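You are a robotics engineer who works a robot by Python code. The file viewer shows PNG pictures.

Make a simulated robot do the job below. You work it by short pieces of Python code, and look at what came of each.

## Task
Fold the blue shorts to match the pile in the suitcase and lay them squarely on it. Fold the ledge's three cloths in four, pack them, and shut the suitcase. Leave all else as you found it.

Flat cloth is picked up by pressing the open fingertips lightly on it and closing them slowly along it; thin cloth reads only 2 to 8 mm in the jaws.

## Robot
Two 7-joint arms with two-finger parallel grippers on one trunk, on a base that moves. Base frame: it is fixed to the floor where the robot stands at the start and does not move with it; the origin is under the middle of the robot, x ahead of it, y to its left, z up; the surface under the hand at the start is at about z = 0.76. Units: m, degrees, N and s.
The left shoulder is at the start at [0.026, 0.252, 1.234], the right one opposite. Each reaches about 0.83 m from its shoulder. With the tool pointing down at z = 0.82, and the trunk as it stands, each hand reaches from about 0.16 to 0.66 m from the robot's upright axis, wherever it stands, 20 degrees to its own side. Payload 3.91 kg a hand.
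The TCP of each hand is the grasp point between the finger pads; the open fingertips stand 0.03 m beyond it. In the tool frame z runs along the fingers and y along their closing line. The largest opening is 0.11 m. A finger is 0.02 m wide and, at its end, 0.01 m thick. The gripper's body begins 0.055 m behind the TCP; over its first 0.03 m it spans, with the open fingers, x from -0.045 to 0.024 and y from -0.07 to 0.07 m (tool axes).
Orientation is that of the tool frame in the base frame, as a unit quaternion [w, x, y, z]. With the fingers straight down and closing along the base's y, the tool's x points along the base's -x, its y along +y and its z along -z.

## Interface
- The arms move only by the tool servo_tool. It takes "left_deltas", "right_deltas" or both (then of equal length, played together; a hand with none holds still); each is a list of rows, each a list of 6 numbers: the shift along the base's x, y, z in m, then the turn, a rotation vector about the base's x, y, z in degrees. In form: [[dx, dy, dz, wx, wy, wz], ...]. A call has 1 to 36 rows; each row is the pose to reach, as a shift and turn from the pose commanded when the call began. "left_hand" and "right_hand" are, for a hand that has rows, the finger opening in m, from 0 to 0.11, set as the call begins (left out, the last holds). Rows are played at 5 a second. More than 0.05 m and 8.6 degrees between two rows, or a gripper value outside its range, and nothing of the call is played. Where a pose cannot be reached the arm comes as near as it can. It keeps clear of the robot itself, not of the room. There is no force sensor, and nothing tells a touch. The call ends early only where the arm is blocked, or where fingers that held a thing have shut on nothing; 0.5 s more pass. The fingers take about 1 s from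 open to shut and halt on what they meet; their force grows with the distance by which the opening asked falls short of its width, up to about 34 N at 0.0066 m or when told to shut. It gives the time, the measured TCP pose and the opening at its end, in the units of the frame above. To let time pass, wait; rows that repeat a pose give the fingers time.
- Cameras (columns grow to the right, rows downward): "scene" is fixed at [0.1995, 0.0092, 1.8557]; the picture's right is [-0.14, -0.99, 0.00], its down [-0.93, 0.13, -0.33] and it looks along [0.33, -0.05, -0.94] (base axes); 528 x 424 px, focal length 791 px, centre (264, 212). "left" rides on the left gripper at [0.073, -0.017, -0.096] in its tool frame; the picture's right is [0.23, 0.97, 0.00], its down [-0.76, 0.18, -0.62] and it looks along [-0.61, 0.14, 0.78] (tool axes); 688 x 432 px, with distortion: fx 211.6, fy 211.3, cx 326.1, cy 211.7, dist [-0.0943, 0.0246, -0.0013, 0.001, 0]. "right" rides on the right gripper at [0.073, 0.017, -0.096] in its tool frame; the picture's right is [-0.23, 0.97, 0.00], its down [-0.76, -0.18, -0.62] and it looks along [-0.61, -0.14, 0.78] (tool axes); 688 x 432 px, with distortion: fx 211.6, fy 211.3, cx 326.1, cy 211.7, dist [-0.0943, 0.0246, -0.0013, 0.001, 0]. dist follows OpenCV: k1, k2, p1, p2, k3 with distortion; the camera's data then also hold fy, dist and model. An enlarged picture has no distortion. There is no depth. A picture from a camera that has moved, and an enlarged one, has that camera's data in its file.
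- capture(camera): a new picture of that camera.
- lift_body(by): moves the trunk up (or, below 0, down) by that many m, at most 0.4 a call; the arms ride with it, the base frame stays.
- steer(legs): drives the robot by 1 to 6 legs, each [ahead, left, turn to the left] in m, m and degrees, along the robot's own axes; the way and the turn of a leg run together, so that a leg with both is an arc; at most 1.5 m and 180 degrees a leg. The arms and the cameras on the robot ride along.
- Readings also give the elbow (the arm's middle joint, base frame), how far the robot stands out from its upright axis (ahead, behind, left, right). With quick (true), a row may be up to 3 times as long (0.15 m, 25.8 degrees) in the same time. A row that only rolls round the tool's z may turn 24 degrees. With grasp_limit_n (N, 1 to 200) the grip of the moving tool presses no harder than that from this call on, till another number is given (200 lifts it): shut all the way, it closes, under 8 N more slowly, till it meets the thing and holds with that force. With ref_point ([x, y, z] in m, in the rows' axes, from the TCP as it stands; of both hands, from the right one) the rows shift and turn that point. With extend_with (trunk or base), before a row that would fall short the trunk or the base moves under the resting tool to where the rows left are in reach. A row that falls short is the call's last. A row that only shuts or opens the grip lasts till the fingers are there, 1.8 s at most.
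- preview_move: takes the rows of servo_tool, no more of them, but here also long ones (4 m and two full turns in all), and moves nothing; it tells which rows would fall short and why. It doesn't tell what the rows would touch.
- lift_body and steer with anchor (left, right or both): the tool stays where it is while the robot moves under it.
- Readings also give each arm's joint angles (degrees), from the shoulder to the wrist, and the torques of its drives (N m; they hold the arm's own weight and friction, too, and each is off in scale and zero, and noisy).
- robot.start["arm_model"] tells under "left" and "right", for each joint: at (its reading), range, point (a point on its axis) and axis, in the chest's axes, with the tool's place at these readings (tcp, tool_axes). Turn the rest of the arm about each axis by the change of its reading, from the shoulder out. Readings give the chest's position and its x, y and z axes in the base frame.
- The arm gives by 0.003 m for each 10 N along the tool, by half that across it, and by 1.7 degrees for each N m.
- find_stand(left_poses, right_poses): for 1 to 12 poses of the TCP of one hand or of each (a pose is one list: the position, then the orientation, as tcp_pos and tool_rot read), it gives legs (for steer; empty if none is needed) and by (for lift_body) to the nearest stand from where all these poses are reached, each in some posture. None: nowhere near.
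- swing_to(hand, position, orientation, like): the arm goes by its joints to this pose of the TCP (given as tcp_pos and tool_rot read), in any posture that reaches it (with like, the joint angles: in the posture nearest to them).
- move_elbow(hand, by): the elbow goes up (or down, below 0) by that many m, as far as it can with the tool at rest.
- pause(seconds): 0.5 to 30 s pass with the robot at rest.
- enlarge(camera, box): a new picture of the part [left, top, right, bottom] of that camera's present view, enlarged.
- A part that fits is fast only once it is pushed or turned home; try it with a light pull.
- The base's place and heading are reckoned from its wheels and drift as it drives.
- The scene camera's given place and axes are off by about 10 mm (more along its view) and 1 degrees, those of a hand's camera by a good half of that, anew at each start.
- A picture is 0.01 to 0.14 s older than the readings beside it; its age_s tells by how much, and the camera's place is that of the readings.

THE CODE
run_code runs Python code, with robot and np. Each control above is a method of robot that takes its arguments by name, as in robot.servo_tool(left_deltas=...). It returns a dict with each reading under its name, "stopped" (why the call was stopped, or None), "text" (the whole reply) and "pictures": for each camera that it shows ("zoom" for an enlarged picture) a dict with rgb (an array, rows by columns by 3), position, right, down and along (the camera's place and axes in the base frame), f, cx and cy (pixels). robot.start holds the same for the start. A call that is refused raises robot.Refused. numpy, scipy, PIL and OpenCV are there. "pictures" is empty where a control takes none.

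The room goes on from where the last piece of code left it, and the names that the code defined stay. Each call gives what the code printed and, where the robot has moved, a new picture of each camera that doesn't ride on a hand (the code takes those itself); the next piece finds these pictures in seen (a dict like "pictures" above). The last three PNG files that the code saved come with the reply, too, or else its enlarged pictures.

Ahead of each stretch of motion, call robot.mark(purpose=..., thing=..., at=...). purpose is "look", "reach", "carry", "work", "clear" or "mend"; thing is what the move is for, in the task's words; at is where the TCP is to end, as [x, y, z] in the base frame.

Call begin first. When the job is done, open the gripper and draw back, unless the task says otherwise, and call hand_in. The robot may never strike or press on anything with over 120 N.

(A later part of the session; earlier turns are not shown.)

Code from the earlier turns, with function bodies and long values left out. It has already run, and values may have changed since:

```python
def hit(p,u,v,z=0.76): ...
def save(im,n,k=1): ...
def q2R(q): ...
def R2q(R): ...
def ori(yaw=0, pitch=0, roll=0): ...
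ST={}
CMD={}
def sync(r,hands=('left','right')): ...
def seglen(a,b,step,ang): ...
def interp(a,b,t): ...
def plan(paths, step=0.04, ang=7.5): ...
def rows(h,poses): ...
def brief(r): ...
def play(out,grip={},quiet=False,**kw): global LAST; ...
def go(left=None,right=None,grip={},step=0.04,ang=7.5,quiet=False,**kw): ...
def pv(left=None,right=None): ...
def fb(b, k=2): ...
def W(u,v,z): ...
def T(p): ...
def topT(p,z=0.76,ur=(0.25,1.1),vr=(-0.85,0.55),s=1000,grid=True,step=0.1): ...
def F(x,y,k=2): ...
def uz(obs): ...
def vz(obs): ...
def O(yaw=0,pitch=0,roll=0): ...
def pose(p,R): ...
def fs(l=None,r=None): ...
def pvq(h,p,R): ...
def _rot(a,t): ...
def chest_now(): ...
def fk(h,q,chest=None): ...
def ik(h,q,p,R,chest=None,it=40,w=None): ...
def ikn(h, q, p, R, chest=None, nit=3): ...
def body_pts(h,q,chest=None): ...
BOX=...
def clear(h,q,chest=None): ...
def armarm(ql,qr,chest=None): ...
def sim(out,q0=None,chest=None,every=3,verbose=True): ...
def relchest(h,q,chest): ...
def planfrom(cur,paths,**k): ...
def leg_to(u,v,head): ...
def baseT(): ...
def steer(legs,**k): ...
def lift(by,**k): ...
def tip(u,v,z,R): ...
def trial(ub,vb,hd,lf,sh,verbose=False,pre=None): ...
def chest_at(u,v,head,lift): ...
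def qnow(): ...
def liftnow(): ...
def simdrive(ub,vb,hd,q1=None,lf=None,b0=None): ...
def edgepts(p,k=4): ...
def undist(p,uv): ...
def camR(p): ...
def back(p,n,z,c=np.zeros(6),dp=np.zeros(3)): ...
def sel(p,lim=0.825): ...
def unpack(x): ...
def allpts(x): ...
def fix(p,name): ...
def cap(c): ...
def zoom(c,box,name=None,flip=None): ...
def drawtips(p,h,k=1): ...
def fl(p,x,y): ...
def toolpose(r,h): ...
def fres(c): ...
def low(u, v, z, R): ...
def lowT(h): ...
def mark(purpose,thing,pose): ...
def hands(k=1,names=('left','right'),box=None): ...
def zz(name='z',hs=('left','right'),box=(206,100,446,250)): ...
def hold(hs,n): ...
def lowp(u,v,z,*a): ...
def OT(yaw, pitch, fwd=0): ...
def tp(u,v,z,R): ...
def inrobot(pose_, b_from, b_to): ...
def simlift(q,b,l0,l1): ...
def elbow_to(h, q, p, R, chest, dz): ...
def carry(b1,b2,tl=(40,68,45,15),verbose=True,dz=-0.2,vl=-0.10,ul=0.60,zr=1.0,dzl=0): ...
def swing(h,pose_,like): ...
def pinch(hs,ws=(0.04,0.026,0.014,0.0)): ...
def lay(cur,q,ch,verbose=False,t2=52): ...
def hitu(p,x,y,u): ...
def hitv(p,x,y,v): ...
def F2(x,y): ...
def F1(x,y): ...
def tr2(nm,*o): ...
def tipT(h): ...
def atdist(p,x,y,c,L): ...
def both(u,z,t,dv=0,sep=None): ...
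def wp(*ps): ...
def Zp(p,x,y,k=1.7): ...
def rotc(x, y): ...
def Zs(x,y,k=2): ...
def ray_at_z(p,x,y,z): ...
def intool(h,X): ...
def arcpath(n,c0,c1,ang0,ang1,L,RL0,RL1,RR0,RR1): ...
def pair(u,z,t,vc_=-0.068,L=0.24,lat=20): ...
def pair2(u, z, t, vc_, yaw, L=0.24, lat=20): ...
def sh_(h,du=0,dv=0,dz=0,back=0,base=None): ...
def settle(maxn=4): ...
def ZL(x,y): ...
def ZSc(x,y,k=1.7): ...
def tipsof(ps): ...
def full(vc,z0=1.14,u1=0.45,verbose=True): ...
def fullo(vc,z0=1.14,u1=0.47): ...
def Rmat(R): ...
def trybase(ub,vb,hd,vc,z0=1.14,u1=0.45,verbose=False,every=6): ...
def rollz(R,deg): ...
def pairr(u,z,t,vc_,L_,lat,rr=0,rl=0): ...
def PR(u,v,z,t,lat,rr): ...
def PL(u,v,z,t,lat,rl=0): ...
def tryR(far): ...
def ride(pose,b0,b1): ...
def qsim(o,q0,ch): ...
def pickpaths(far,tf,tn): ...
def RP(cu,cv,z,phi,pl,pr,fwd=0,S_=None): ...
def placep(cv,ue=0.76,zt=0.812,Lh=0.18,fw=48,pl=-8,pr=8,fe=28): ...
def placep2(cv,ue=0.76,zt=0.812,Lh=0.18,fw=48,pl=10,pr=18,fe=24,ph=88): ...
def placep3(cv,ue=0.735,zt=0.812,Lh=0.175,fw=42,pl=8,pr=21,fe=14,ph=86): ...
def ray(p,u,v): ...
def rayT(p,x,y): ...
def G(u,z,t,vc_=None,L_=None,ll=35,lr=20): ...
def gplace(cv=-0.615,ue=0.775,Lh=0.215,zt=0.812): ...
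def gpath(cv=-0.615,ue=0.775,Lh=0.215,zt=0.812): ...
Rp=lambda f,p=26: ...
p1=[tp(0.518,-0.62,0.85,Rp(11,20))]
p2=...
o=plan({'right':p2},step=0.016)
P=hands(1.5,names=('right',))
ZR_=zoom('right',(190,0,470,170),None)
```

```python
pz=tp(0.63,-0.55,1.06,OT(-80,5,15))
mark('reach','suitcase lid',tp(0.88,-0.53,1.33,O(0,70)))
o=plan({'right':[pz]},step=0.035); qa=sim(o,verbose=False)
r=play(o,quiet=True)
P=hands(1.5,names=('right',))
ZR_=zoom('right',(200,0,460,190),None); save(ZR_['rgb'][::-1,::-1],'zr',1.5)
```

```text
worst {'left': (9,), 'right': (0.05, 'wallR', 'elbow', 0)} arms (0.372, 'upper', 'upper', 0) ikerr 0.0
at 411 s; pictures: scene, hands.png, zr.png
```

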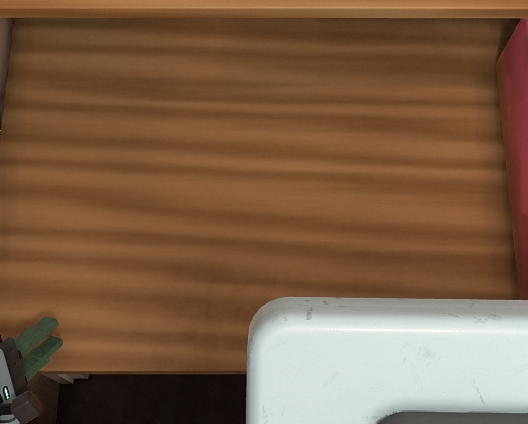

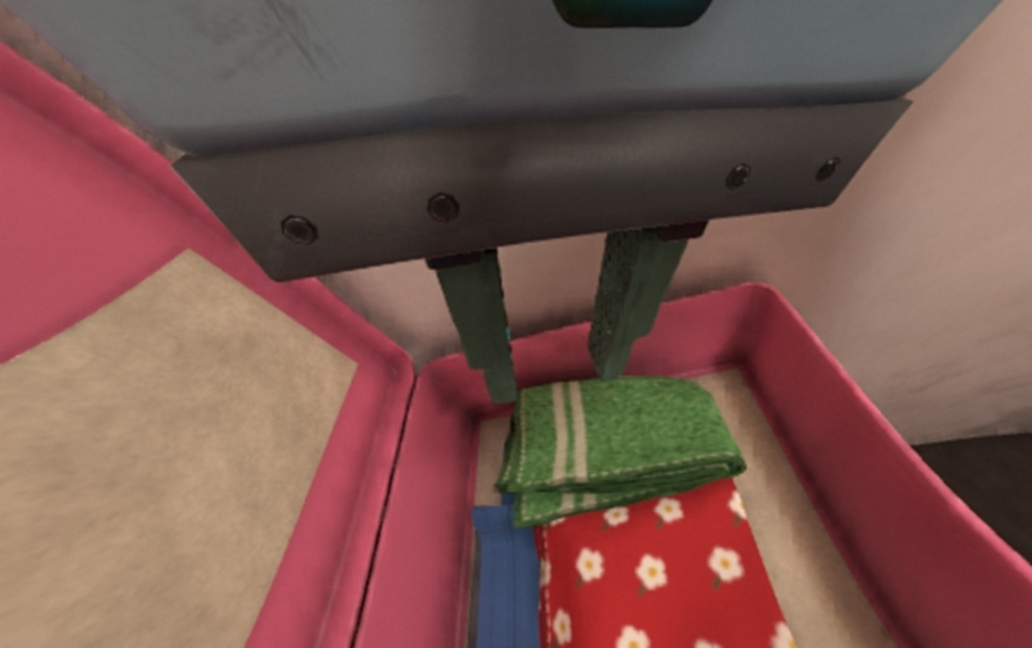

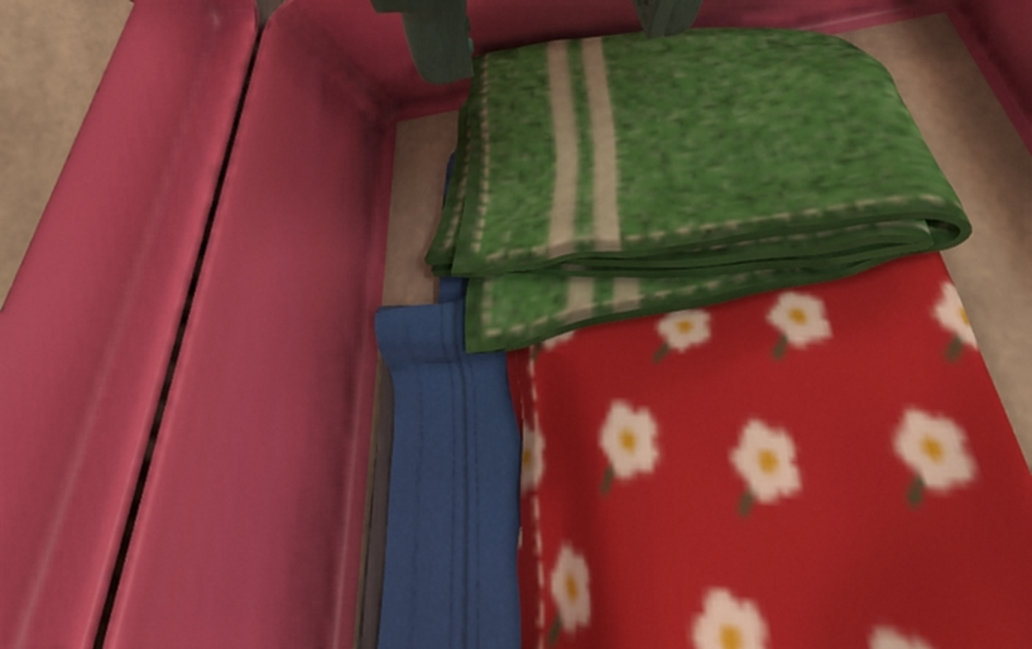

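```python
for nm,px in (('upper1',(452,275)),('upper2',(428,262)),('lower',(467,350)),('ridge open',(970,232)),('closed back',(478,55)),('stripe up',(618,250)),('stripe low',(640,310))):
    print(nm,[np.round(T(hit(ZR_,*Zp(ZR_,*px,1.5),z)),3) for z in (0.83,0.845,0.86)])
```

```text
upper1 [array([ 0.741, -0.573,  0.83 ]), array([ 0.735, -0.568,  0.845]), array([ 0.729, -0.564,  0.86 ])]
upper2 [array([ 0.754, -0.581,  0.83 ]), array([ 0.748, -0.576,  0.845]), array([ 0.741, -0.571,  0.86 ])]
lower [array([ 0.732, -0.539,  0.83 ]), array([ 0.727, -0.536,  0.845]), array([ 0.721, -0.533,  0.86 ])]
ridge open [array([ 0.502, -0.558,  0.83 ]), array([ 0.507, -0.554,  0.845]), array([ 0.511, -0.55 ,  0.86 ])]
closed back [array([ 0.726, -0.7  ,  0.83 ]), array([ 0.721, -0.69 ,  0.845]), array([ 0.716, -0.68 ,  0.86 ])]
stripe up [array([ 0.655, -0.573,  0.83 ]), array([ 0.653, -0.568,  0.845]), array([ 0.65 , -0.563,  0.86 ])]
stripe low [array([ 0.648, -0.546,  0.83 ]), array([ 0.647, -0.542,  0.845]), array([ 0.645, -0.539,  0.86 ])]
at 411 s; pictures: none, as the robot has not moved
```

```python
HU,HZ=0.825,0.907
def arcpt(th,Rr_=0.425,off=0.0):
    t=np.radians(th); return HU-Rr_*np.cos(t)+off*np.sin(t), HZ+Rr_*np.sin(t)+off*np.cos(t)
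print(arcpt(99),arcpt(0))
def lidpath(p0,p1,vt=-0.53,yaw=0,n=10,th0=99):
    ps=[]
    for k in range(n+1):
        th=th0*(1-k/n); u,z=arcpt(th); pt=p0+(p1-p0)*(k/n); R=O(yaw,pt)
        a=np.radians(pt)
        ps.append(tp(u+0.008*np.sin(a),vt,z-0.008*np.cos(a),R))
    return ps
BOX0=dict(BOX); BOX.pop('lid')
qa=qnow(); b0=baseT()
for b1 in ((0.10,-0.13,0),(0.09,-0.13,8),(0.11,-0.10,0),(0.08,-0.16,10),(0.12,-0.12,-5)):
    cur={h:ride(CMD[h],b0,b1) for h in ('left','right')}
    print(b1); simdrive(*b1)
    for p0,p1 in ((80,40),(80,10),(85,60)):
        lp=lidpath(p0,p1)
        pre=[tp(0.74,-0.54,1.22,O(-35,45)),tp(0.80,-0.53,1.33,O(0,p0))]
        print('   ',p0,p1,qsim(planfrom({'right':cur['right']},{'right':pre+lp}),qa,chest_at(*b1,0))[1])
BOX.update(BOX0)
```

```text
(np.float64(0.891484647642098), np.float64(1.3267675447529337)) (np.float64(0.39999999999999997), np.float64(0.907))
(0.1, -0.13, 0)
drive {'left': (0.029, 'wallL2', 'body', 1.0), 'right': (0.071, 'wallR', 'elbow', 1.0)} {'left': array([0.4325, 0.3093, 0.8586]), 'right': array([ 0.7208, -0.5435,  1.0897])}
    80 40 worst {'left': (9,), 'right': (-0.035, 'wallR', 'elbow', 27)} arms (0.372, 'upper', 'upper', 0) ikerr 0.0457
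    80 10 worst {'left': (9,), 'right': (-0.035, 'wallR', 'elbow', 29)} arms (0.372, 'upper', 'upper', 0) ikerr 0.0028
    85 60 worst {'left': (9,), 'right': (-0.035, 'wallR', 'elbow', 27)} arms (0.372, 'upper', 'upper', 0) ikerr 0.0524
(0.09, -0.13, 8)
drive {'left': (0.032, 'wallL', 'motor', 0.8), 'right': (0.039, 'ledge', 'cam', 1.0)} {'left': array([0.3581, 0.3513, 0.8586]), 'right': array([ 0.7623, -0.4531,  1.0897])}
    80 40 worst {'left': (9,), 'right': (-0.027, 'wallR', 'elbow', 25)} arms (0.372, 'upper', 'upper', 0) ikerr 0.0538
    80 10 worst {'left': (9,), 'right': (-0.026, 'wallR', 'elbow', 27)} arms (0.372, 'upper', 'upper', 0) ikerr 0.0157
    85 60 worst {'left': (9,), 'right': (-0.027, 'wallR', 'elbow', 25)} arms (0.372, 'upper', 'upper', 0) ikerr 0.0585
(0.11, -0.1, 0)
drive {'left': (-0.001, 'wallL2', 'body', 1.0), 'right': (0.081, 'wallR', 'elbow', 0.0)} {'left': array([0.4425, 0.3393, 0.8586]), 'right': array([ 0.7308, -0.5135,  1.0897])}
    80 40 worst {'left': (9,), 'right': (-0.005, 'wallR', 'elbow', 26)} arms (0.372, 'upper', 'upper', 0) ikerr 0.0315
    80 10 worst {'left': (9,), 'right': (-0.005, 'wallR', 'elbow', 28)} arms (0.372, 'upper', 'upper', 0) ikerr 0.0001
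    85 60 worst {'left': (9,), 'right': (-0.005, 'wallR', 'elbow', 26)} arms (0.372, 'upper', 'upper', 0) ikerr 0.0362
(0.08, -0.16, 10)
drive {'left': (0.04, 'wallL', 'motor', 0.0), 'right': (0.046, 'ledge', 'cam', 1.0)} {'left': array([0.3312, 0.3304, 0.8586]), 'right': array([ 0.7632, -0.4594,  1.0897])}
    80 40 worst {'left': (9,), 'right': (-0.053, 'wallR', 'elbow', 26)} arms (0.372, 'upper', 'upper', 0) ikerr 0.0712
    80 10 worst {'left': (9,), 'right': (-0.053, 'wallR', 'elbow', 28)} arms (0.372, 'upper', 'upper', 0) ikerr 0.028
    85 60 worst {'left': (9,), 'right': (-0.056, 'wallR', 'elbow', 37)} arms (0.372, 'upper', 'upper', 0) ikerr 0.0769
(0.12, -0.12, -5)
drive {'left': (0.01, 'wallL2', 'wrist', 1.0), 'right': (0.06, 'wallR', 'elbow', 1.0)} {'left': array([0.4895, 0.2886, 0.8586]), 'right': array([ 0.7024, -0.586 ,  1.0897])}
    80 40 worst {'left': (9,), 'right': (-0.026, 'wallR', 'elbow', 27)} arms (0.372, 'upper', 'upper', 0) ikerr 0.0392
    80 10 worst {'left': (9,), 'right': (-0.027, 'wallR', 'elbow', 30)} arms (0.372, 'upper', 'upper', 0) ikerr 0.0002
    85 60 worst {'left': (9,), 'right': (-0.026, 'wallR', 'elbow', 27)} arms (0.372, 'upper', 'upper', 0) ikerr 0.0457
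at 411 s; pictures: none, as the robot has not moved
```

```python
BOX.pop('lid')
ch0=chest_at(*b0,0)
pre={'right':[tp(0.66,-0.54,1.19,O(-40,40)),tp(0.70,-0.53,1.33,O(0,78))],'left':[sh_('left',du=0.04,dv=-0.06),sh_('left',du=0.06,dv=-0.13,dz=0.01)]}
q1=sim(plan(pre),every=4)
for dz in (0,-0.12,-0.2):
    qb=dict(q1)
    if dz: qb['right']=elbow_to('right',q1['right'],pre['right'][-1][0],pre['right'][-1][1],ch0,dz)
    print('dz',dz,np.round(qb['right']))
    for b1 in ((0.10,-0.11,0),):
        cur={h:ride(pre[h][-1],b0,b1) for h in pre}
        for p0,p1 in ((80,20),(80,45)):
            lp=lidpath(p0,p1)
            print('   single',p0,p1,qsim(planfrom({'right':cur['right']},{'right':lp}),qb,chest_at(*b1,0))[1])
            qm,msg=qsim(planfrom({'right':cur['right']},{'right':lp[:4]}),qb,chest_at(*b1,0)); print('   first',msg)
            for b2 in ((-0.02,-0.11,0),(-0.08,-0.11,0)):
                qq=dict(qm)
                for s in np.linspace(0,1,7)[1:]:
                    bb=np.array(b1)+s*(np.array(b2)-np.array(b1))
                    qq,_=qsim(planfrom({'right':lp[3]},{'right':[sh_('right',dz=1e-4,base=lp[3])]}),qq,chest_at(*bb,0))
                print('      then',b2,qsim(planfrom({'right':lp[3]},{'right':lp[4:]}),qq,chest_at(*b2,0))[1])
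BOX.update(BOX0)
```

```text
0 | l tcp[0.37 0.31 0.86] el[-0.06  0.38  1.04] j[-25  44  21 112  88 -38  64] e=0.000 (0.048, 'wallL', 'elbow') | r tcp[ 0.63 -0.54  1.11] el[ 0.27 -0.6   1.28] j[ 115   47 -101   70   84  -78   97] e=0.000 (0.084, 'wallR', 'elbow') 0.372
 4 | l tcp[0.39 0.27 0.86] el[-0.04  0.38  1.03] j[-19  45  14 114  78 -37  74] e=0.000 (0.048, 'wallL', 'elbow') | r tcp[ 0.64 -0.53  1.18] el[ 0.28 -0.58  1.31] j[ 123   44 -104   74   73  -81   81] e=0.000 (0.098, 'wallR', 'elbow') 0.372
 8 | l tcp[0.41 0.24 0.86] el[-0.03  0.37  1.01] j[-14  43   9 116  67 -38  83] e=0.000 (0.059, 'wallL', 'elbow') | r tcp[ 0.65 -0.53  1.24] el[ 0.25 -0.6   1.33] j[ 129   48 -106   84   62  -72   69] e=0.000 (0.08, 'wallR', 'elbow') 0.372
12 | l tcp[0.42 0.2  0.87] el[-0.01  0.35  0.99] j[ -9  40   5 119  58 -42  90] e=0.000 (0.076, 'wallL', 'elbow') | r tcp[ 0.66 -0.53  1.31] el[ 0.22 -0.63  1.32] j[ 130   56 -103   90   52  -49   59] e=0.000 (0.047, 'wallR', 'elbow') 0.372
14 | l tcp[0.42 0.18 0.87] el[-0.01  0.34  0.98] j[ -7  37   3 120  54 -44  93] e=0.000 (0.087, 'wallL', 'elbow') | r tcp[ 0.67 -0.53  1.34] el[ 0.2  -0.64  1.31] j[ 130   59 -102   89   52  -35   52] e=0.000 (0.038, 'wallR', 'elbow') 0.372
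worst {'left': (0.047, 'wallL', 'elbow', 1), 'right': (0.038, 'wallR', 'elbow', 14)} arms (0.372, 'upper', 'upper', 0) ikerr 0.0001
dz 0 [ 130.   59. -102.   89.   52.  -35.   52.]
   single 80 20 worst {'left': (9,), 'right': (-0.015, 'wallR', 'elbow', 13)} arms (0.372, 'upper', 'upper', 0) ikerr 0.0096
   first worst {'left': (9,), 'right': (0.01, 'wallR', 'elbow', 8)} arms (0.372, 'upper', 'upper', 0) ikerr 0.0002
      then (-0.02, -0.11, 0) worst {'left': (9,), 'right': (-0.012, 'wallR', 'elbow', 9)} arms (0.372, 'upper', 'upper', 0) ikerr 0.0
      then (-0.08, -0.11, 0) worst {'left': (9,), 'right': (0.001, 'wallR', 'elbow', 9)} arms (0.372, 'upper', 'upper', 0) ikerr 0.0001
   single 80 45 worst {'left': (9,), 'right': (-0.015, 'wallR', 'elbow', 12)} arms (0.372, 'upper', 'upper', 0) ikerr 0.0359
   first worst {'left': (9,), 'right': (0.003, 'wallR', 'elbow', 8)} arms (0.372, 'upper', 'upper', 0) ikerr 0.0001
      then (-0.02, -0.11, 0) worst {'left': (9,), 'right': (-0.015, 'wallR', 'elbow', 7)} arms (0.372, 'upper', 'upper', 0) ikerr 0.0001
      then (-0.08, -0.11, 0) worst {'left': (9,), 'right': (-0.011, 'wallR', 'elbow', 9)} arms (0.372, 'upper', 'upper', 0) ikerr 0.0001
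dz -0.12 [ 88.  51. -39.  90.  44. -56.  27.]
   single 80 20 worst {'left': (9,), 'right': (-0.014, 'wallR', 'elbow', 12)} arms (0.372, 'upper', 'upper', 0) ikerr 0.0096
   first worst {'left': (9,), 'right': (0.023, 'wallR', 'elbow', 8)} arms (0.372, 'upper', 'upper', 0) ikerr 0.0002
      then (-0.02, -0.11, 0) worst {'left': (9,), 'right': (-0.012, 'wallR', 'elbow', 9)} arms (0.372, 'upper', 'upper', 0) ikerr 0.0
      then (-0.08, -0.11, 0) worst {'left': (9,), 'right': (0.004, 'wallR', 'elbow', 9)} arms (0.372, 'upper', 'upper', 0) ikerr 0.0001
   single 80 45 worst {'left': (9,), 'right': (-0.014, 'wallR', 'elbow', 11)} arms (0.372, 'upper', 'upper', 0) ikerr 0.0359
   first worst {'left': (9,), 'right': (0.014, 'wallR', 'elbow', 8)} arms (0.372, 'upper', 'upper', 0) ikerr 0.0002
      then (-0.02, -0.11, 0) worst {'left': (9,), 'right': (-0.015, 'wallR', 'elbow', 11)} arms (0.372, 'upper', 'upper', 0) ikerr 0.0
      then (-0.08, -0.11, 0) worst {'left': (9,), 'right': (-0.01, 'wallR', 'elbow', 9)} arms (0.372, 'upper', 'upper', 0) ikerr 0.0001
dz -0.2 [ 76.  21.   4.  90.  24. -75.  -4.]
   single 80 20 worst {'left': (9,), 'right': (0.021, 'wallR', 'elbow', 14)} arms (0.372, 'upper', 'upper', 0) ikerr 0.0096
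   first worst {'left': (9,), 'right': (0.083, 'back', 'body', 2)} arms (0.372, 'upper', 'upper', 0) ikerr 0.0001
      then (-0.02, -0.11, 0) worst {'left': (9,), 'right': (0.057, 'wallR', 'elbow', 8)} arms (0.372, 'upper', 'upper', 0) ikerr 0.0001
      then (-0.08, -0.11, 0) worst {'left': (9,), 'right': (0.075, 'caseF', 'body', 13)} arms (0.372, 'upper', 'upper', 0) ikerr 0.0002
   single 80 45 worst {'left': (9,), 'right': (0.078, 'caseF', 'body', 22)} arms (0.372, 'upper', 'upper', 0) ikerr 0.036
   first worst {'left': (9,), 'right': (0.083, 'back', 'body', 2)} arms (0.372, 'upper', 'upper', 0) ikerr 0.0001
      then (-0.02, -0.11, 0) worst {'left': (9,), 'right': (0.078, 'caseF', 'body', 13)} arms (0.372, 'upper', 'upper', 0) ikerr 0.0
      then (-0.08, -0.11, 0) worst {'left': (9,), 'right': (0.078, 'caseF', 'body', 13)} arms (0.372, 'upper', 'upper', 0) ikerr 0.0
at 411 s; pictures: none, as the robot has not moved
```

```python
pre={'right':[tp(0.675,-0.52,1.19,O(-40,40)),tp(0.735,-0.51,1.335,O(-3,72))],'left':[sh_('left',du=0.04,dv=-0.06),sh_('left',du=0.06,dv=-0.13,dz=0.01)]}
o=plan(pre,ang=8.3); q1=sim(o,verbose=False)
r=play(o,grip={'right':0.085},quiet=True)
print(ST['stopped'],tipT('right'),T(np.array(ST['right_elbow'])),T(np.array(ST['left_elbow'])))
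P=hands(1.5,names=('right',))
ZT1=zoom('right',(240,90,420,220),None); save(ZT1['rgb'][::-1,::-1],'zr',1.5)
```

```text
worst {'left': (0.047, 'wallL', 'elbow', 1), 'right': (0.075, 'wallR', 'elbow', 11)} arms (0.372, 'upper', 'upper', 0) ikerr 0.0001
None [ 0.7343 -0.5095  1.3351] [ 0.2447 -0.6062  1.3339] [-0.0089  0.3409  0.975 ]
at 415 s; pictures: scene, hands.png, zr.png
```

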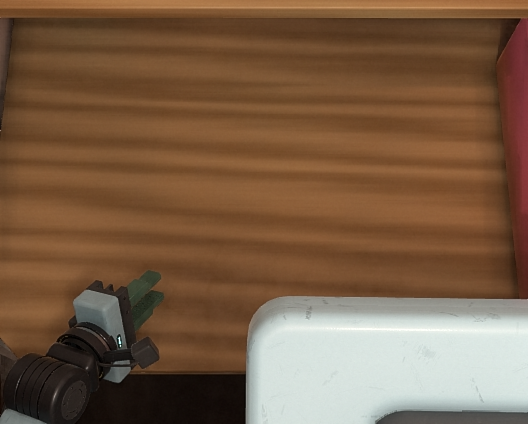

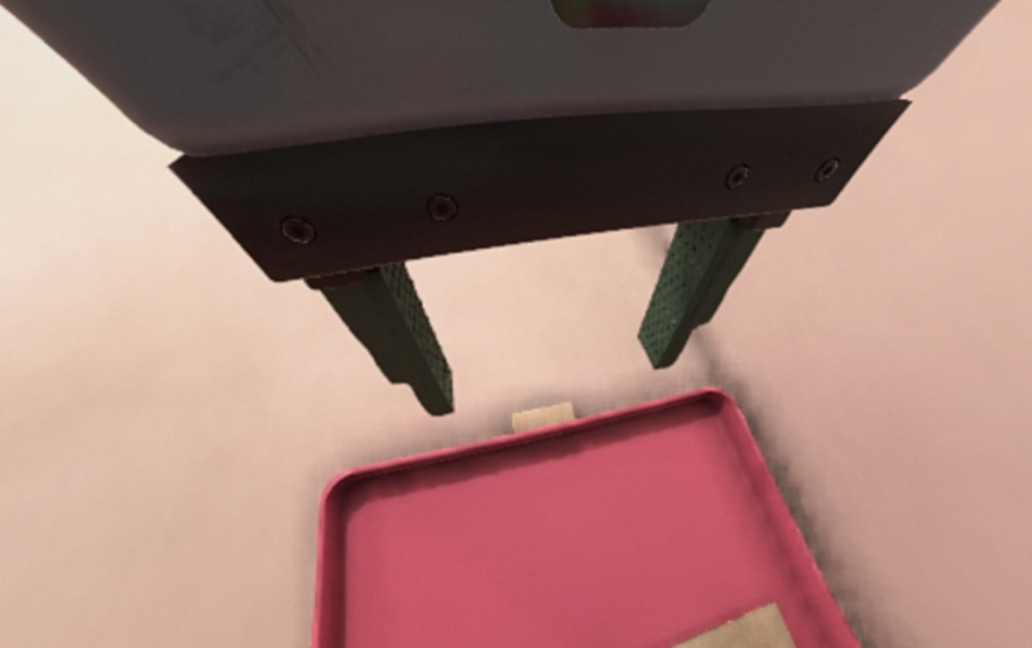

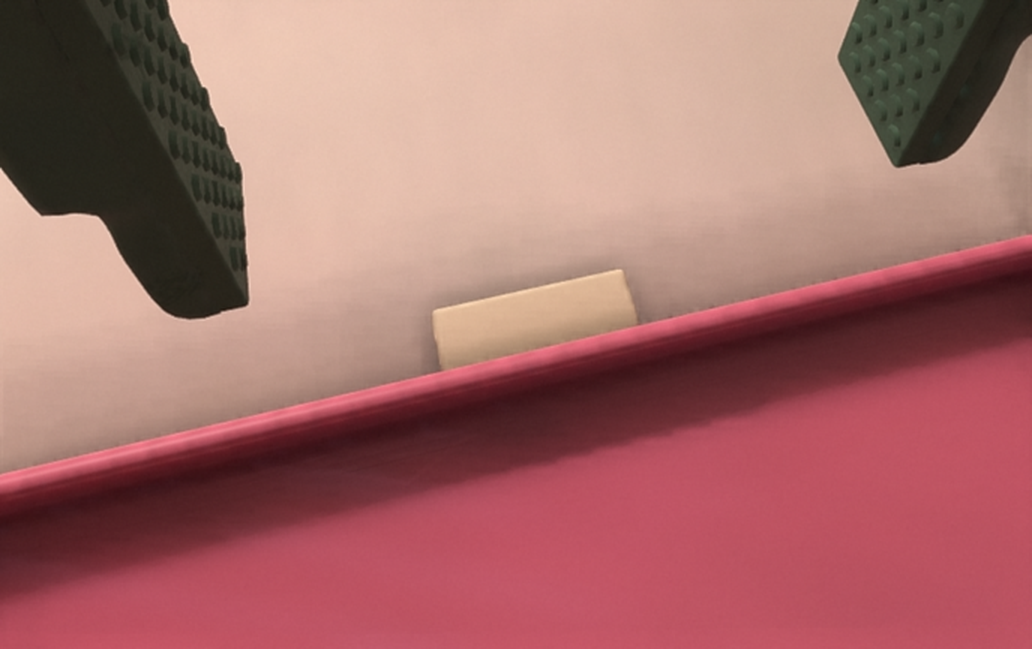

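```python
def atu(p,x,y,u):
    o_,d_=rayT(p,x,y); return o_+d_*(u-o_[0])/d_[0]
for u in (0.86,0.875,0.89):
    print(u,'tab',[np.round(atu(ZT1,*Zp(ZT1,*px,1.5),u),3)[1:] for px in ((433,310),(623,269),(441,371),(637,325))])
    print('   lid',[np.round(atu(P['right'],*F(*px,1.5),u),3)[1:] for px in ((318,530),(313,640),(748,422),(855,640),(400,460),(680,394))])
PT1=P['right']
ch0=chest_at(*baseT(),0); qa=qnow()
print([(dz,round(float(clear('right',elbow_to('right',qa['right'],CMD['right'][0],CMD['right'][1],ch0,dz),ch0)[0]),3),np.round(elbow_to('right',qa['right'],CMD['right'][0],CMD['right'][1],ch0,dz))) for dz in (-0.04,-0.08,-0.12,-0.16,-0.2,-0.24)])
```

```text
0.86 tab [array([-0.494,  1.333]), array([-0.542,  1.333]), array([-0.493,  1.318]), array([-0.542,  1.319])]
   lid [array([-0.348,  1.281]), array([-0.344,  1.219]), array([-0.695,  1.28 ]), array([-0.711,  1.114]), array([-0.407,  1.316]), array([-0.64 ,  1.318])]
0.875 tab [array([-0.494,  1.334]), array([-0.546,  1.334]), array([-0.493,  1.319]), array([-0.546,  1.319])]
   lid [array([-0.34,  1.28]), array([-0.336,  1.214]), array([-0.708,  1.278]), array([-0.725,  1.102]), array([-0.403,  1.317]), array([-0.649,  1.318])]
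0.89 tab [array([-0.495,  1.336]), array([-0.549,  1.336]), array([-0.494,  1.32 ]), array([-0.549,  1.32 ])]
   lid [array([-0.332,  1.278]), array([-0.328,  1.209]), array([-0.72 ,  1.277]), array([-0.738,  1.091]), array([-0.398,  1.317]), array([-0.658,  1.319])]
Traceback (most recent call last):
  File "code226", line 8, in <module>
    print([(dz,round(float(clear('right',elbow_to('right',qa['right'],CMD['right'][0],CMD['right'][1],ch0,dz),ch0)[0]),3),np.round(elbow_to('right',qa['right'],CMD['right'][0],CMD['right'][1],ch0,dz))) for dz in (-0.04,-0.08,-0.12,-0.16,-0.2,-0.24)])
                     ~~~~~^^^^^^^^^^^^^^^^^^^^^^^^^^^^^^^^^^^^^^^^^^^^^^^^^^^^^^^^^^^^^^^^^^^^^^^^^^^^^^^^^^^^^^^^^^^^
TypeError: float() argument must be a string or a real number, not 'tuple'
at 415 s; pictures: none, as the robot has not moved
```

```python
for dz in (-0.04,-0.08,-0.12,-0.16,-0.2,-0.24):
    q_=elbow_to('right',qa['right'],CMD['right'][0],CMD['right'][1],ch0,dz)
    print(dz,min(clear('right',q_,ch0)),np.round(q_))
```

```text
-0.04 (0.071, 'wallR', 'elbow') [118.  50. -82.  79.  54. -49.  41.]
-0.08 (0.08, 'wallR', 'elbow') [106.  48. -62.  79.  48. -56.  33.]
-0.12 (0.101, 'wallR', 'elbow') [ 95.  42. -42.  79.  41. -63.  25.]
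-0.16 (0.145, 'wallR', 'elbow') [ 87.  31. -20.  79.  30. -71.  13.]
-0.2 (0.169, 'wallR', 'body') [ 84.  13.   4.  79.  12. -78.  -6.]
-0.24 (0.169, 'wallR', 'body') [ 84.  13.   4.  79.  12. -78.  -6.]
at 415 s; pictures: none, as the robot has not moved
```

```python
r=robot.move_elbow(hand='right',by=-0.19); sync(r)
print(ST['stopped'],qnow(),T(np.array(ST['right_elbow'])))
qa=qnow(); b0=baseT()
BOX.pop('lid')
for b1 in ((0.085,-0.115,0),(0.10,-0.115,0),(0.10,-0.115,-4),(0.09,-0.10,-3)):
    cur={h:ride(CMD[h],b0,b1) for h in ('left','right')}
    print(b1); simdrive(*b1)
    for p0,p1 in ((72,20),(72,5),(65,12)):
        lp=lidpath(p0,p1,vt=-0.522)
        pre_=[tp(0.83,-0.522,1.39,O(0,p0))]
        print('   ',p0,p1,qsim(planfrom({'right':cur['right']},{'right':pre_+lp}),qa,chest_at(*b1,0))[1])
BOX.update(BOX0)
```

```text
None {'left': array([ -6.9,  37.6,   2.7, 120.1,  53.3, -43.6,  93.8]), 'right': array([ 84.8,  21.7,  -7.9,  77.7,  20.9, -74.7,   3.5])} [ 0.3333 -0.495   1.1598]
(0.085, -0.115, 0)
drive {'left': (0.086, 'wallL', 'elbow', 0.0), 'right': (0.158, 'back', 'body', 1.0)} {'left': array([0.4813, 0.1955, 0.8681]), 'right': array([ 0.7894, -0.4879,  1.3437])}
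    72 20 worst {'left': (9,), 'right': (0.007, 'wallR', 'elbow', 16)} arms (0.372, 'upper', 'upper', 0) ikerr 0.0037
    72 5 worst {'left': (9,), 'right': (-0.018, 'wallR', 'elbow', 17)} arms (0.372, 'upper', 'upper', 0) ikerr 0.0002
    65 12 worst {'left': (9,), 'right': (-0.016, 'wallR', 'elbow', 17)} arms (0.372, 'upper', 'upper', 0) ikerr 0.0002
(0.1, -0.115, 0)
drive {'left': (0.086, 'wallL', 'elbow', 0.0), 'right': (0.143, 'back', 'body', 1.0)} {'left': array([0.4963, 0.1955, 0.8681]), 'right': array([ 0.8044, -0.4879,  1.3437])}
    72 20 worst {'left': (9,), 'right': (0.005, 'wallR', 'elbow', 16)} arms (0.372, 'upper', 'upper', 0) ikerr 0.0134
    72 5 worst {'left': (9,), 'right': (-0.014, 'wallR', 'elbow', 16)} arms (0.372, 'upper', 'upper', 0) ikerr 0.0002
    65 12 worst {'left': (9,), 'right': (-0.017, 'wallR', 'elbow', 16)} arms (0.372, 'upper', 'upper', 0) ikerr 0.0002
(0.1, -0.115, -4)
drive {'left': (0.086, 'wallL', 'elbow', 0.0), 'right': (0.144, 'wallR', 'body', 1.0)} {'left': array([0.517 , 0.1671, 0.8681]), 'right': array([ 0.7767, -0.5361,  1.3437])}
    72 20 worst {'left': (9,), 'right': (0.006, 'wallR', 'elbow', 17)} arms (0.372, 'upper', 'upper', 0) ikerr 0.0026
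    72 5 worst {'left': (9,), 'right': (-0.021, 'wallR', 'elbow', 19)} arms (0.372, 'upper', 'upper', 0) ikerr 0.0002
    65 12 worst {'left': (9,), 'right': (-0.022, 'wallR', 'elbow', 23)} arms (0.372, 'upper', 'upper', 0) ikerr 0.0002
(0.09, -0.1, -3)
drive {'left': (0.072, 'wallL', 'elbow', 1.0), 'right': (0.17, 'wallR', 'body', 0.7)} {'left': array([0.5021, 0.1893, 0.8681]), 'right': array([ 0.774 , -0.5092,  1.3437])}
    72 20 worst {'left': (9,), 'right': (0.024, 'wallR', 'elbow', 17)} arms (0.372, 'upper', 'upper', 0) ikerr 0.0002
    72 5 worst {'left': (9,), 'right': (-0.005, 'wallR', 'elbow', 18)} arms (0.372, 'upper', 'upper', 0) ikerr 0.0002
    65 12 worst {'left': (9,), 'right': (-0.032, 'wallR', 'motor', 21)} arms (0.372, 'upper', 'upper', 0) ikerr 0.2796
at 418 s; pictures: scene
```

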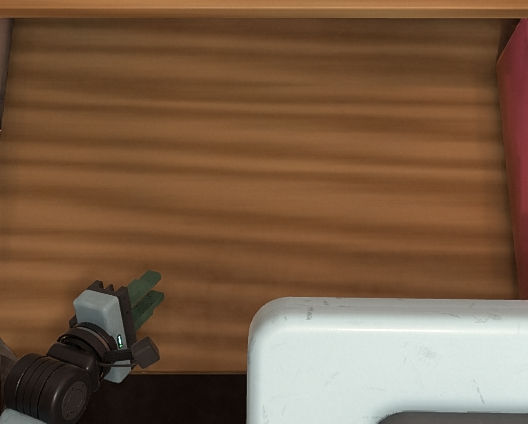

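```python
b1=(0.088,-0.095,-3); simdrive(*b1)
mark('reach','suitcase lid, its tab',tp(0.90,-0.522,1.327,O(0,72)))
r=steer([leg_to(*b1)])
PT2=hands(1.5,names=('right',))['right']
ZT2=zoom('right',(240,90,420,220),None); save(ZT2['rgb'][::-1,::-1],'zr2',1.5)
o=plan({'right':[tp(0.83,-0.522,1.395,O(0,66))]},step=0.03); q1=sim(o,verbose=False)
r=play(o,quiet=True)
print(ST['stopped'],tipT('right'),qnow())
PT3=hands(1.5,names=('right',))['right']
ZT3=zoom('right',(250,20,450,170),None); save(ZT3['rgb'][::-1,::-1],'zr3',1.5)
```

```text
drive {'left': (0.067, 'wallL', 'elbow', 1.0), 'right': (0.108, 'lid', 'body', 1.0)} {'left': array([0.5001, 0.1943, 0.8681]), 'right': array([ 0.772 , -0.5042,  1.3437])}
t=419.2 stop=None base=[0.0723, -0.1051, -11.3] trunk=[-0.487, 0.028] chest=[0.0802, -0.1077, 1.2382]
  left: tcp=[0.521, 0.1208, 0.8676] q=[0.089, -0.533, 0.716, -0.443] w=0.0205 elbow=[0.124, 0.3489, 0.9769] j=[-6.9, 37.7, 2.7, 120.1, 53.3, -43.6, 93.8] tq=[3.77, 10.01, 3.32, 6.23, 0.39, 0.57, -0.04]
  right: tcp=[0.6893, -0.61, 1.3426] q=[0.584, 0.089, 0.804, -0.064] w=0.0849 elbow=[0.323, -0.5349, 1.1601] j=[84.8, 21.7, -8.0, 77.7, 20.9, -74.7, 3.6] tq=[15.78, 0.34, 2.01, 5.05, -0.31, 0.92, 0.06]
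baseT [ 0.0861 -0.0942 -3.4   ]
worst {'left': (9,), 'right': (0.111, 'lid', 'body', 0)} arms (0.372, 'upper', 'upper', 0) ikerr 0.0001
None [ 0.8287 -0.5215  1.3962] {'left': array([ -6.9,  37.6,   2.7, 120.1,  53.3, -43.6,  93.8]), 'right': array([106.2,  18.6, -10.6,  46.7,  25.5, -72.6,  -8. ])}
at 420 s; pictures: scene, zr2.png, hands.png, zr3.png
```

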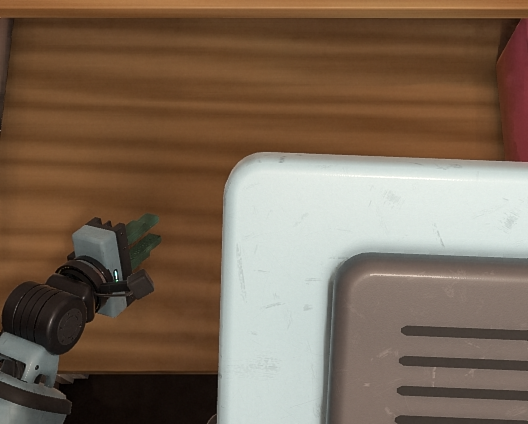

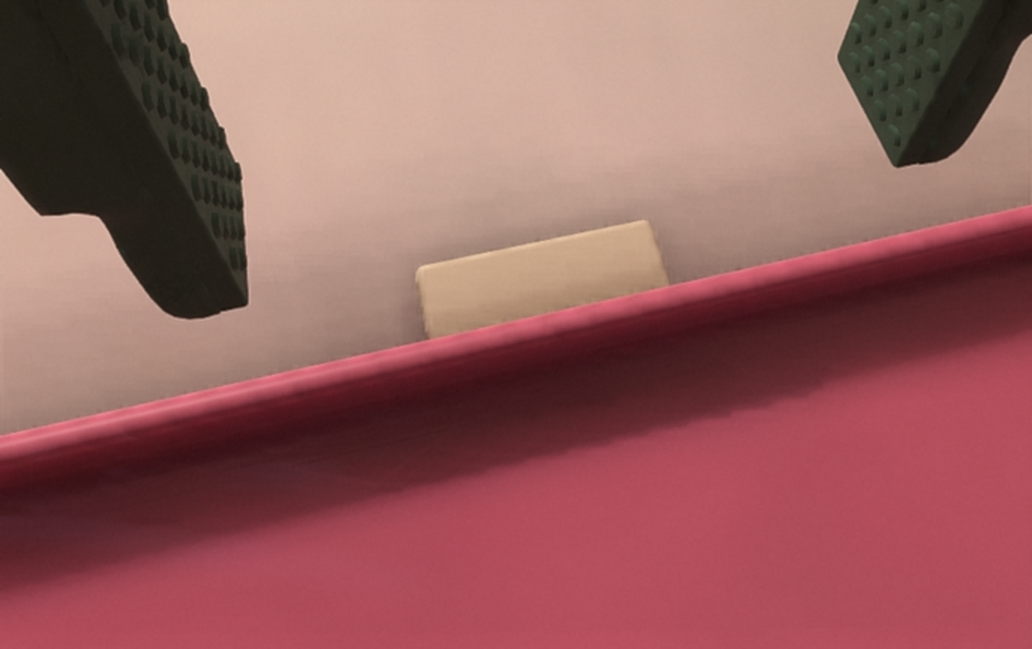

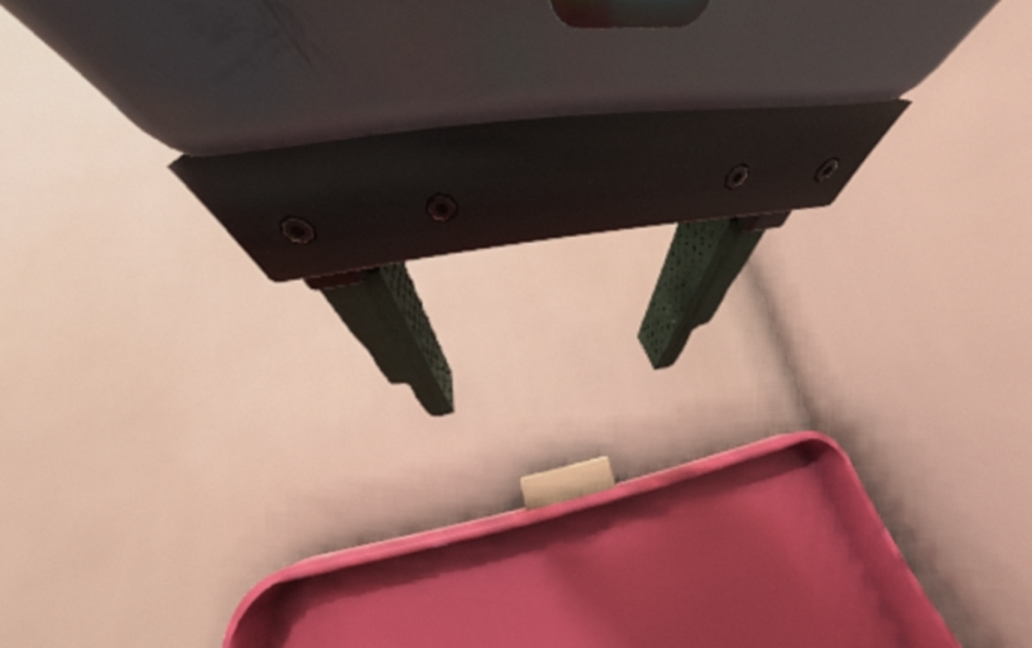

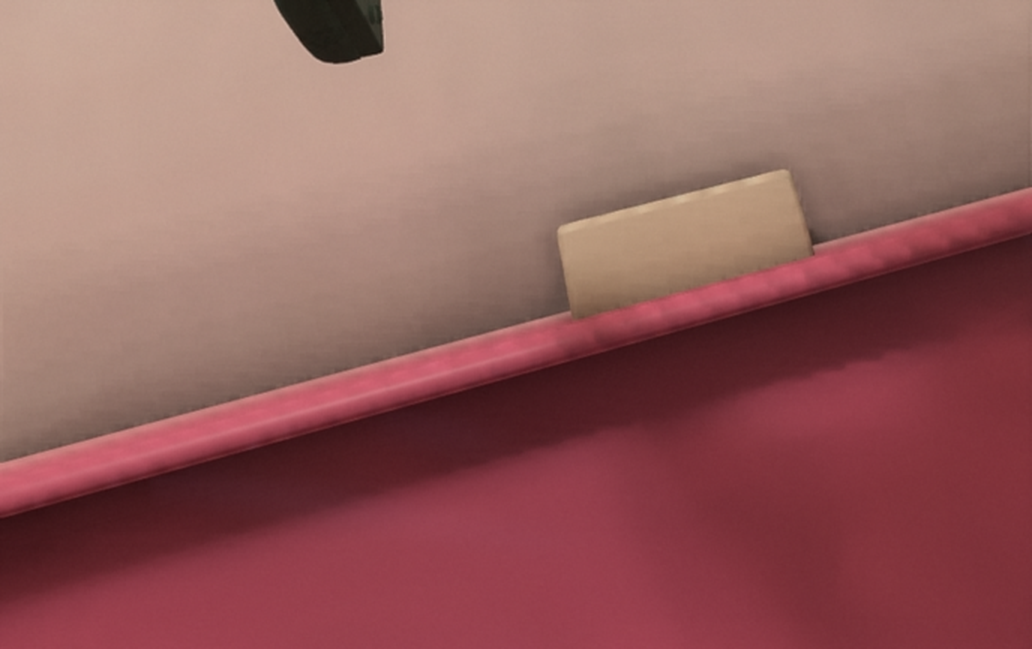

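```python
A=tr2('tabTL',(ZT2,*Zp(ZT2,417,268,1.5)),(ZT3,*Zp(ZT3,559,228,1.5)))
B=tr2('tabTR',(ZT2,*Zp(ZT2,647,220,1.5)),(ZT3,*Zp(ZT3,789,170,1.5)))
print(np.round(T(np.array(ZT2['position'])),3),np.round(T(np.array(ZT3['position'])),3))
uu=(A[0]+B[0])/2
for px in ((572,318),(813,255)): print('tab foot',np.round(atu(ZT3,*Zp(ZT3,*px,1.5),uu-0.003),4))
# rim lower edge (line) in both views at the tab's v: intersect planes
def linepl(Z,a,b):
    o1,d1=rayT(Z,*Zp(Z,*a,1.5)); _,d2=rayT(Z,*Zp(Z,*b,1.5)); n=np.cross(d1,d2); return n/np.linalg.norm(n),o1
def meet(p1,p2,v):
    M=np.array([p1[0],p2[0],[0,1,0]]); return np.linalg.solve(M,[p1[0]@p1[1],p2[0]@p2[1],v])
print('rim inner edge',np.round(meet(linepl(ZT2,(0,492),(1031,255)),linepl(ZT3,(0,517),(1031,232)),-0.52),4))
print('rim highlight',np.round(meet(linepl(ZT2,(0,458),(1031,226)),linepl(ZT3,(0,503),(1031,220)),-0.52),4))
ZT4=zoom('right',(270,70,350,130),None); save(ZT4['rgb'][::-1,::-1],'zr4',1.5)
```

```text
tabTL [ 0.9128 -0.4975  1.3409] 0.0004
tabTR [ 0.9126 -0.5562  1.341 ] 0.0004
[ 0.665 -0.48   1.305] [ 0.695 -0.501  1.381]
tab foot [ 0.9097 -0.4971  1.3218]
tab foot [ 0.9097 -0.5566  1.3215]
rim inner edge [ 0.9138 -0.52    1.3123]
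rim highlight [ 0.9018 -0.52    1.3186]
at 420 s; pictures: zr4.png
```

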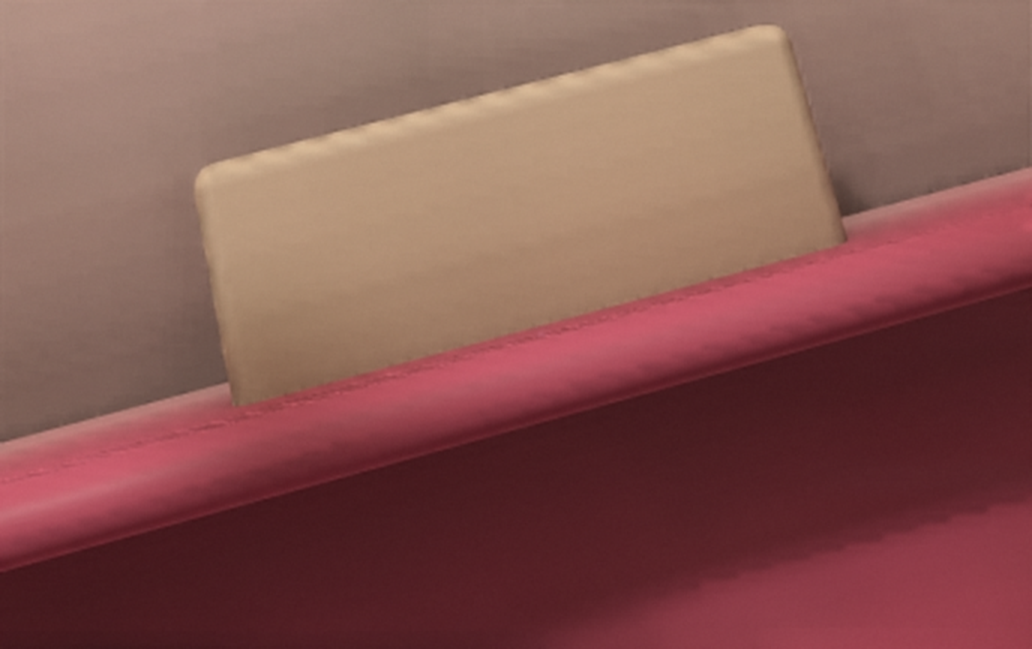

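```python
P=hands(1.5,names=('left',))
save(PT2['rgb'][::-1,::-1],'pt2',1.5)
```

```text
at 420 s; pictures: hands.png, pt2.png
```

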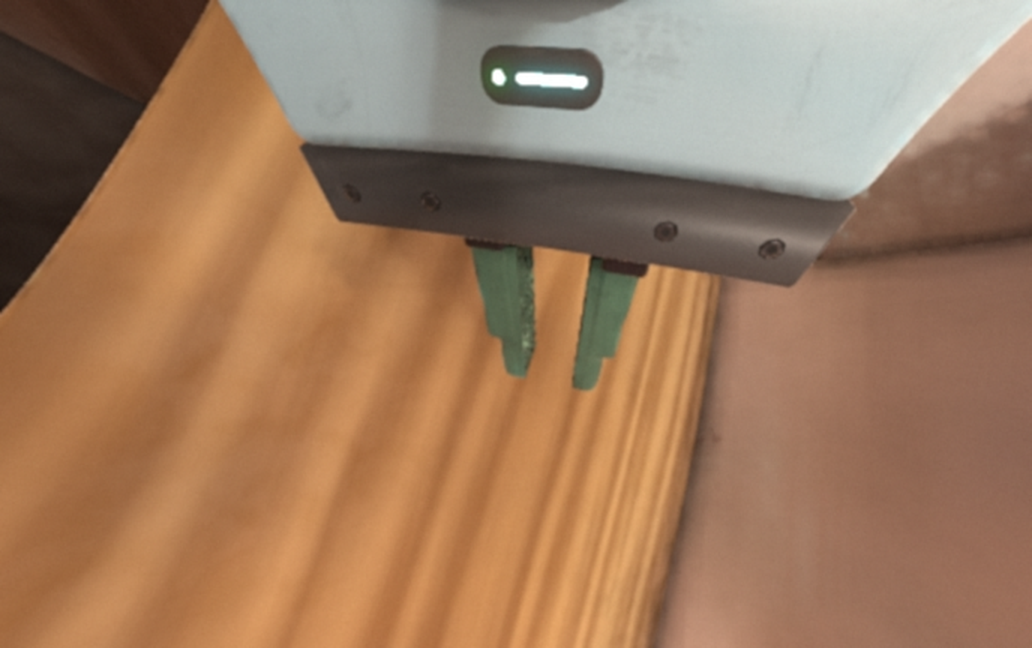

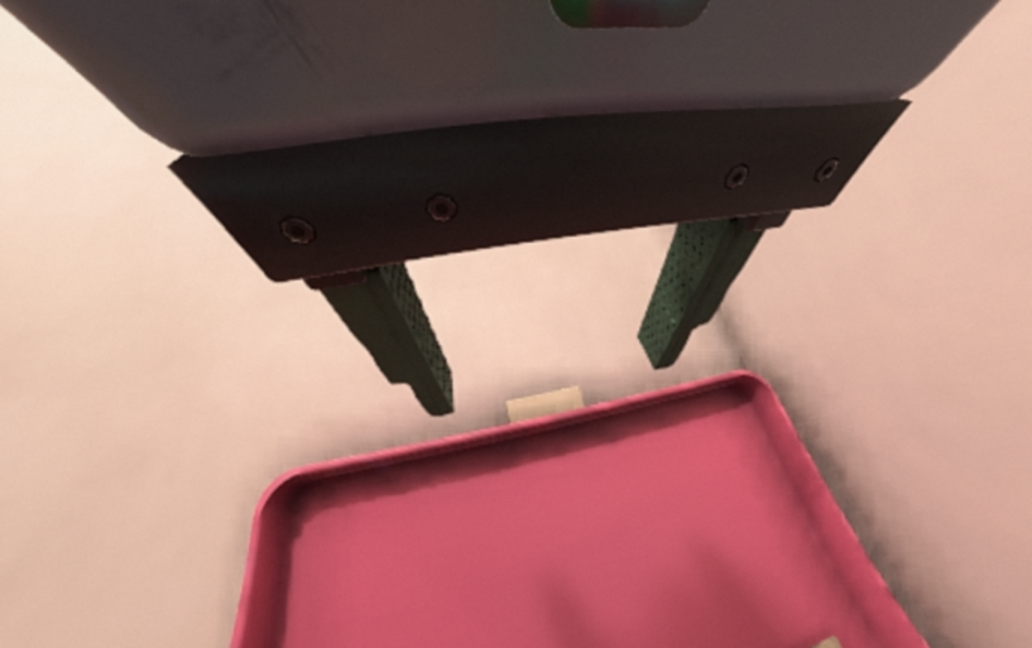

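```python
for px in ((262,30),(215,220),(160,420),(102,645)):
    print('gap',px,[np.round(T(hit(ZR_,*Zp(ZR_,*px,1.5),z)),4) for z in (0.90,0.907,0.914)])
def atv(p,x,y,v):
    o_,d_=rayT(p,x,y); return o_+d_*(v-o_[1])/d_[1]
for W_ in (0.19,0.195):
    print('half width',W_)
    print('  right edge',[np.round(atv(PT2,*F(*px,1.5),-0.527-W_),3)[[0,2]] for px in ((785,410),(830,480),(880,565),(927,646))])
    print('  left edge',[np.round(atv(PT2,*F(*px,1.5),-0.527+W_),3)[[0,2]] for px in ((252,520),(242,580),(231,646))])
```

```text
gap (262, 30) [array([ 0.8366, -0.7013,  0.9   ]), array([ 0.8306, -0.6953,  0.907 ]), array([ 0.8246, -0.6892,  0.914 ])]
gap (215, 220) [array([ 0.8345, -0.5916,  0.9   ]), array([ 0.8286, -0.5884,  0.907 ]), array([ 0.8227, -0.5852,  0.914 ])]
gap (160, 420) [array([ 0.8357, -0.5146,  0.9   ]), array([ 0.8298, -0.5134,  0.907 ]), array([ 0.8238, -0.5122,  0.914 ])]
gap (102, 645) [array([ 0.8351, -0.4539,  0.9   ]), array([ 0.8291, -0.4543,  0.907 ]), array([ 0.8232, -0.4547,  0.914 ])]
half width 0.19
  right edge [array([0.888, 1.281]), array([0.875, 1.226]), array([0.868, 1.173]), array([0.868, 1.135])]
  left edge [array([0.887, 1.297]), array([0.882, 1.269]), array([0.88 , 1.242])]
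half width 0.195
  right edge [array([0.892, 1.281]), array([0.88 , 1.225]), array([0.873, 1.171]), array([0.872, 1.131])]
  left edge [array([0.894, 1.297]), array([0.89 , 1.267]), array([0.888, 1.24 ])]
at 420 s; pictures: none, as the robot has not moved
```

```python
HU,HZ=0.829,0.908; TH0=99.7; VT=-0.5268
def lpt(th,r_=0.433,n_=0.014):
    t=np.radians(th); return HU-r_*np.cos(t)+n_*np.sin(t), HZ+r_*np.sin(t)+n_*np.cos(t)
def lpose(th,pt,a=0.005,r_=0.433,n_=0.014):
    u,z=lpt(th,r_,n_); b=np.radians(pt)
    return tp(u+a*np.sin(b),VT,z-a*np.cos(b),O(0,pt))
print(lpt(TH0),lpt(0))
if 'lid' in BOX: BOX.pop('lid')
BOX['back']=([0.935,-2,0],[2,2,3])
for prof in (((99.7,73),(70,62),(45,50),(20,33),(0,22)),((99.7,75),(70,68),(45,55),(20,38),(0,28))):
    ths=np.linspace(TH0,0,26); pts=np.interp(-ths,[-a for a,b in prof],[b for a,b in prof])
    lp=[lpose(t,p_) for t,p_ in zip(ths,pts)]
    pre_=[sh_('right',dz=0.02,du=-0.02,base=lp[0])]
    q2=sim(plan({'right':pre_+lp}),every=3)
```

```text
(np.float64(0.91575574991889), np.float64(1.3324507508015635)) (np.float64(0.39599999999999996), np.float64(0.922))
 0 | r tcp[ 0.83 -0.52  1.39] el[ 0.41 -0.46  1.28] j[106  17 -10  40  26 -65 -10] e=0.000 (0.149, 'wallR', 'body') 0.372
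 3 | r tcp[ 0.89 -0.53  1.34] el[ 0.41 -0.44  1.29] j[108  14 -10  20  30 -42 -19] e=0.016 (0.102, 'back', 'body') 0.372
 6 | r tcp[ 0.8  -0.53  1.35] el[ 0.4  -0.48  1.21] j[ 94  22 -10  59  28 -70  -6] e=0.000 (0.146, 'wallR', 'body') 0.372
 9 | r tcp[ 0.71 -0.53  1.34] el[ 0.38 -0.52  1.16] j[ 85  28  -6  84  31 -88   1] e=0.000 (0.146, 'wallR', 'body') 0.372
12 | r tcp[ 0.63 -0.53  1.32] el[ 0.35 -0.55  1.13] j[  76   33   -1  103   37 -102    7] e=0.000 (0.135, 'wallR', 'elbow') 0.372
15 | r tcp[ 0.55 -0.53  1.27] el[ 0.28 -0.6   1.11] j[  65   46    1  118   52 -106   19] e=0.000 (0.08, 'wallR', 'elbow') 0.372
18 | r tcp[ 0.49 -0.53  1.21] el[ 0.2  -0.64  1.1 ] j[  45   58   10  130   64 -103   27] e=0.000 (0.041, 'wallR', 'elbow') 0.372
21 | r tcp[ 0.44 -0.53  1.14] el[ 0.13 -0.64  1.08] j[  22   58   24  137   66 -102   27] e=0.000 (0.04, 'wallR', 'elbow') 0.372
24 | r tcp[ 0.4  -0.53  1.06] el[ 0.08 -0.62  1.04] j[   5   52   29  140   61 -101   23] e=0.000 (0.062, 'wallR', 'elbow') 0.372
27 | r tcp[ 0.39 -0.53  0.97] el[ 0.04 -0.59  1.01] j[ -4  46  24 137  51 -96  17] e=0.000 (0.086, 'wallR', 'elbow') 0.372
28 | r tcp[ 0.39 -0.53  0.95] el[ 0.03 -0.59  1.01] j[ -6  45  20 135  48 -93  16] e=0.000 (0.092, 'wallR', 'elbow') 0.372
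worst {'left': (9,), 'right': (0.037, 'wallR', 'elbow', 19)} arms (0.372, 'upper', 'upper', 0) ikerr 0.0161
 0 | r tcp[ 0.83 -0.52  1.39] el[ 0.41 -0.46  1.27] j[106  18 -10  41  26 -64 -10] e=0.000 (0.149, 'wallR', 'body') 0.372
 3 | r tcp[ 0.89 -0.53  1.34] el[ 0.41 -0.44  1.29] j[108  14  -9  19  30 -40 -20] e=0.012 (0.1, 'back', 'body') 0.372
 6 | r tcp[ 0.8  -0.53  1.35] el[ 0.4  -0.49  1.2 ] j[ 91  22  -9  62  28 -67  -6] e=0.000 (0.146, 'wallR', 'body') 0.372
 9 | r tcp[ 0.71 -0.53  1.34] el[ 0.37 -0.52  1.15] j[ 81  28  -4  88  31 -83   1] e=0.000 (0.146, 'wallR', 'body') 0.372
12 | r tcp[ 0.63 -0.53  1.31] el[ 0.34 -0.54  1.11] j[ 71  33   2 107  36 -97   7] e=0.000 (0.137, 'wallR', 'elbow') 0.372
15 | r tcp[ 0.55 -0.53  1.27] el[ 0.28 -0.58  1.08] j[  60   41    7  121   46 -105   15] e=0.000 (0.099, 'wallR', 'elbow') 0.372
18 | r tcp[ 0.49 -0.53  1.21] el[ 0.2  -0.62  1.07] j[  42   51   16  132   58 -103   23] e=0.000 (0.06, 'wallR', 'elbow') 0.372
21 | r tcp[ 0.44 -0.53  1.14] el[ 0.13 -0.62  1.04] j[  20   52   28  140   62 -102   23] e=0.000 (0.059, 'wallR', 'elbow') 0.372
24 | r tcp[ 0.4  -0.53  1.06] el[ 0.07 -0.59  1.01] j[   4   45   32  143   56 -100   17] e=0.000 (0.087, 'wallR', 'elbow') 0.372
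27 | r tcp[ 0.39 -0.53  0.97] el[ 0.02 -0.56  0.99] j[ -6  38  28 139  47 -93  11] e=0.000 (0.119, 'wallR', 'elbow') 0.372
28 | r tcp[ 0.38 -0.53  0.94] el[ 0.02 -0.55  0.98] j[ -8  37  25 137  44 -91   9] e=0.000 (0.094, 'caseF', 'body') 0.372
worst {'left': (9,), 'right': (0.055, 'wallR', 'elbow', 20)} arms (0.372, 'upper', 'upper', 0) ikerr 0.0125
at 420 s; pictures: none, as the robot has not moved
```

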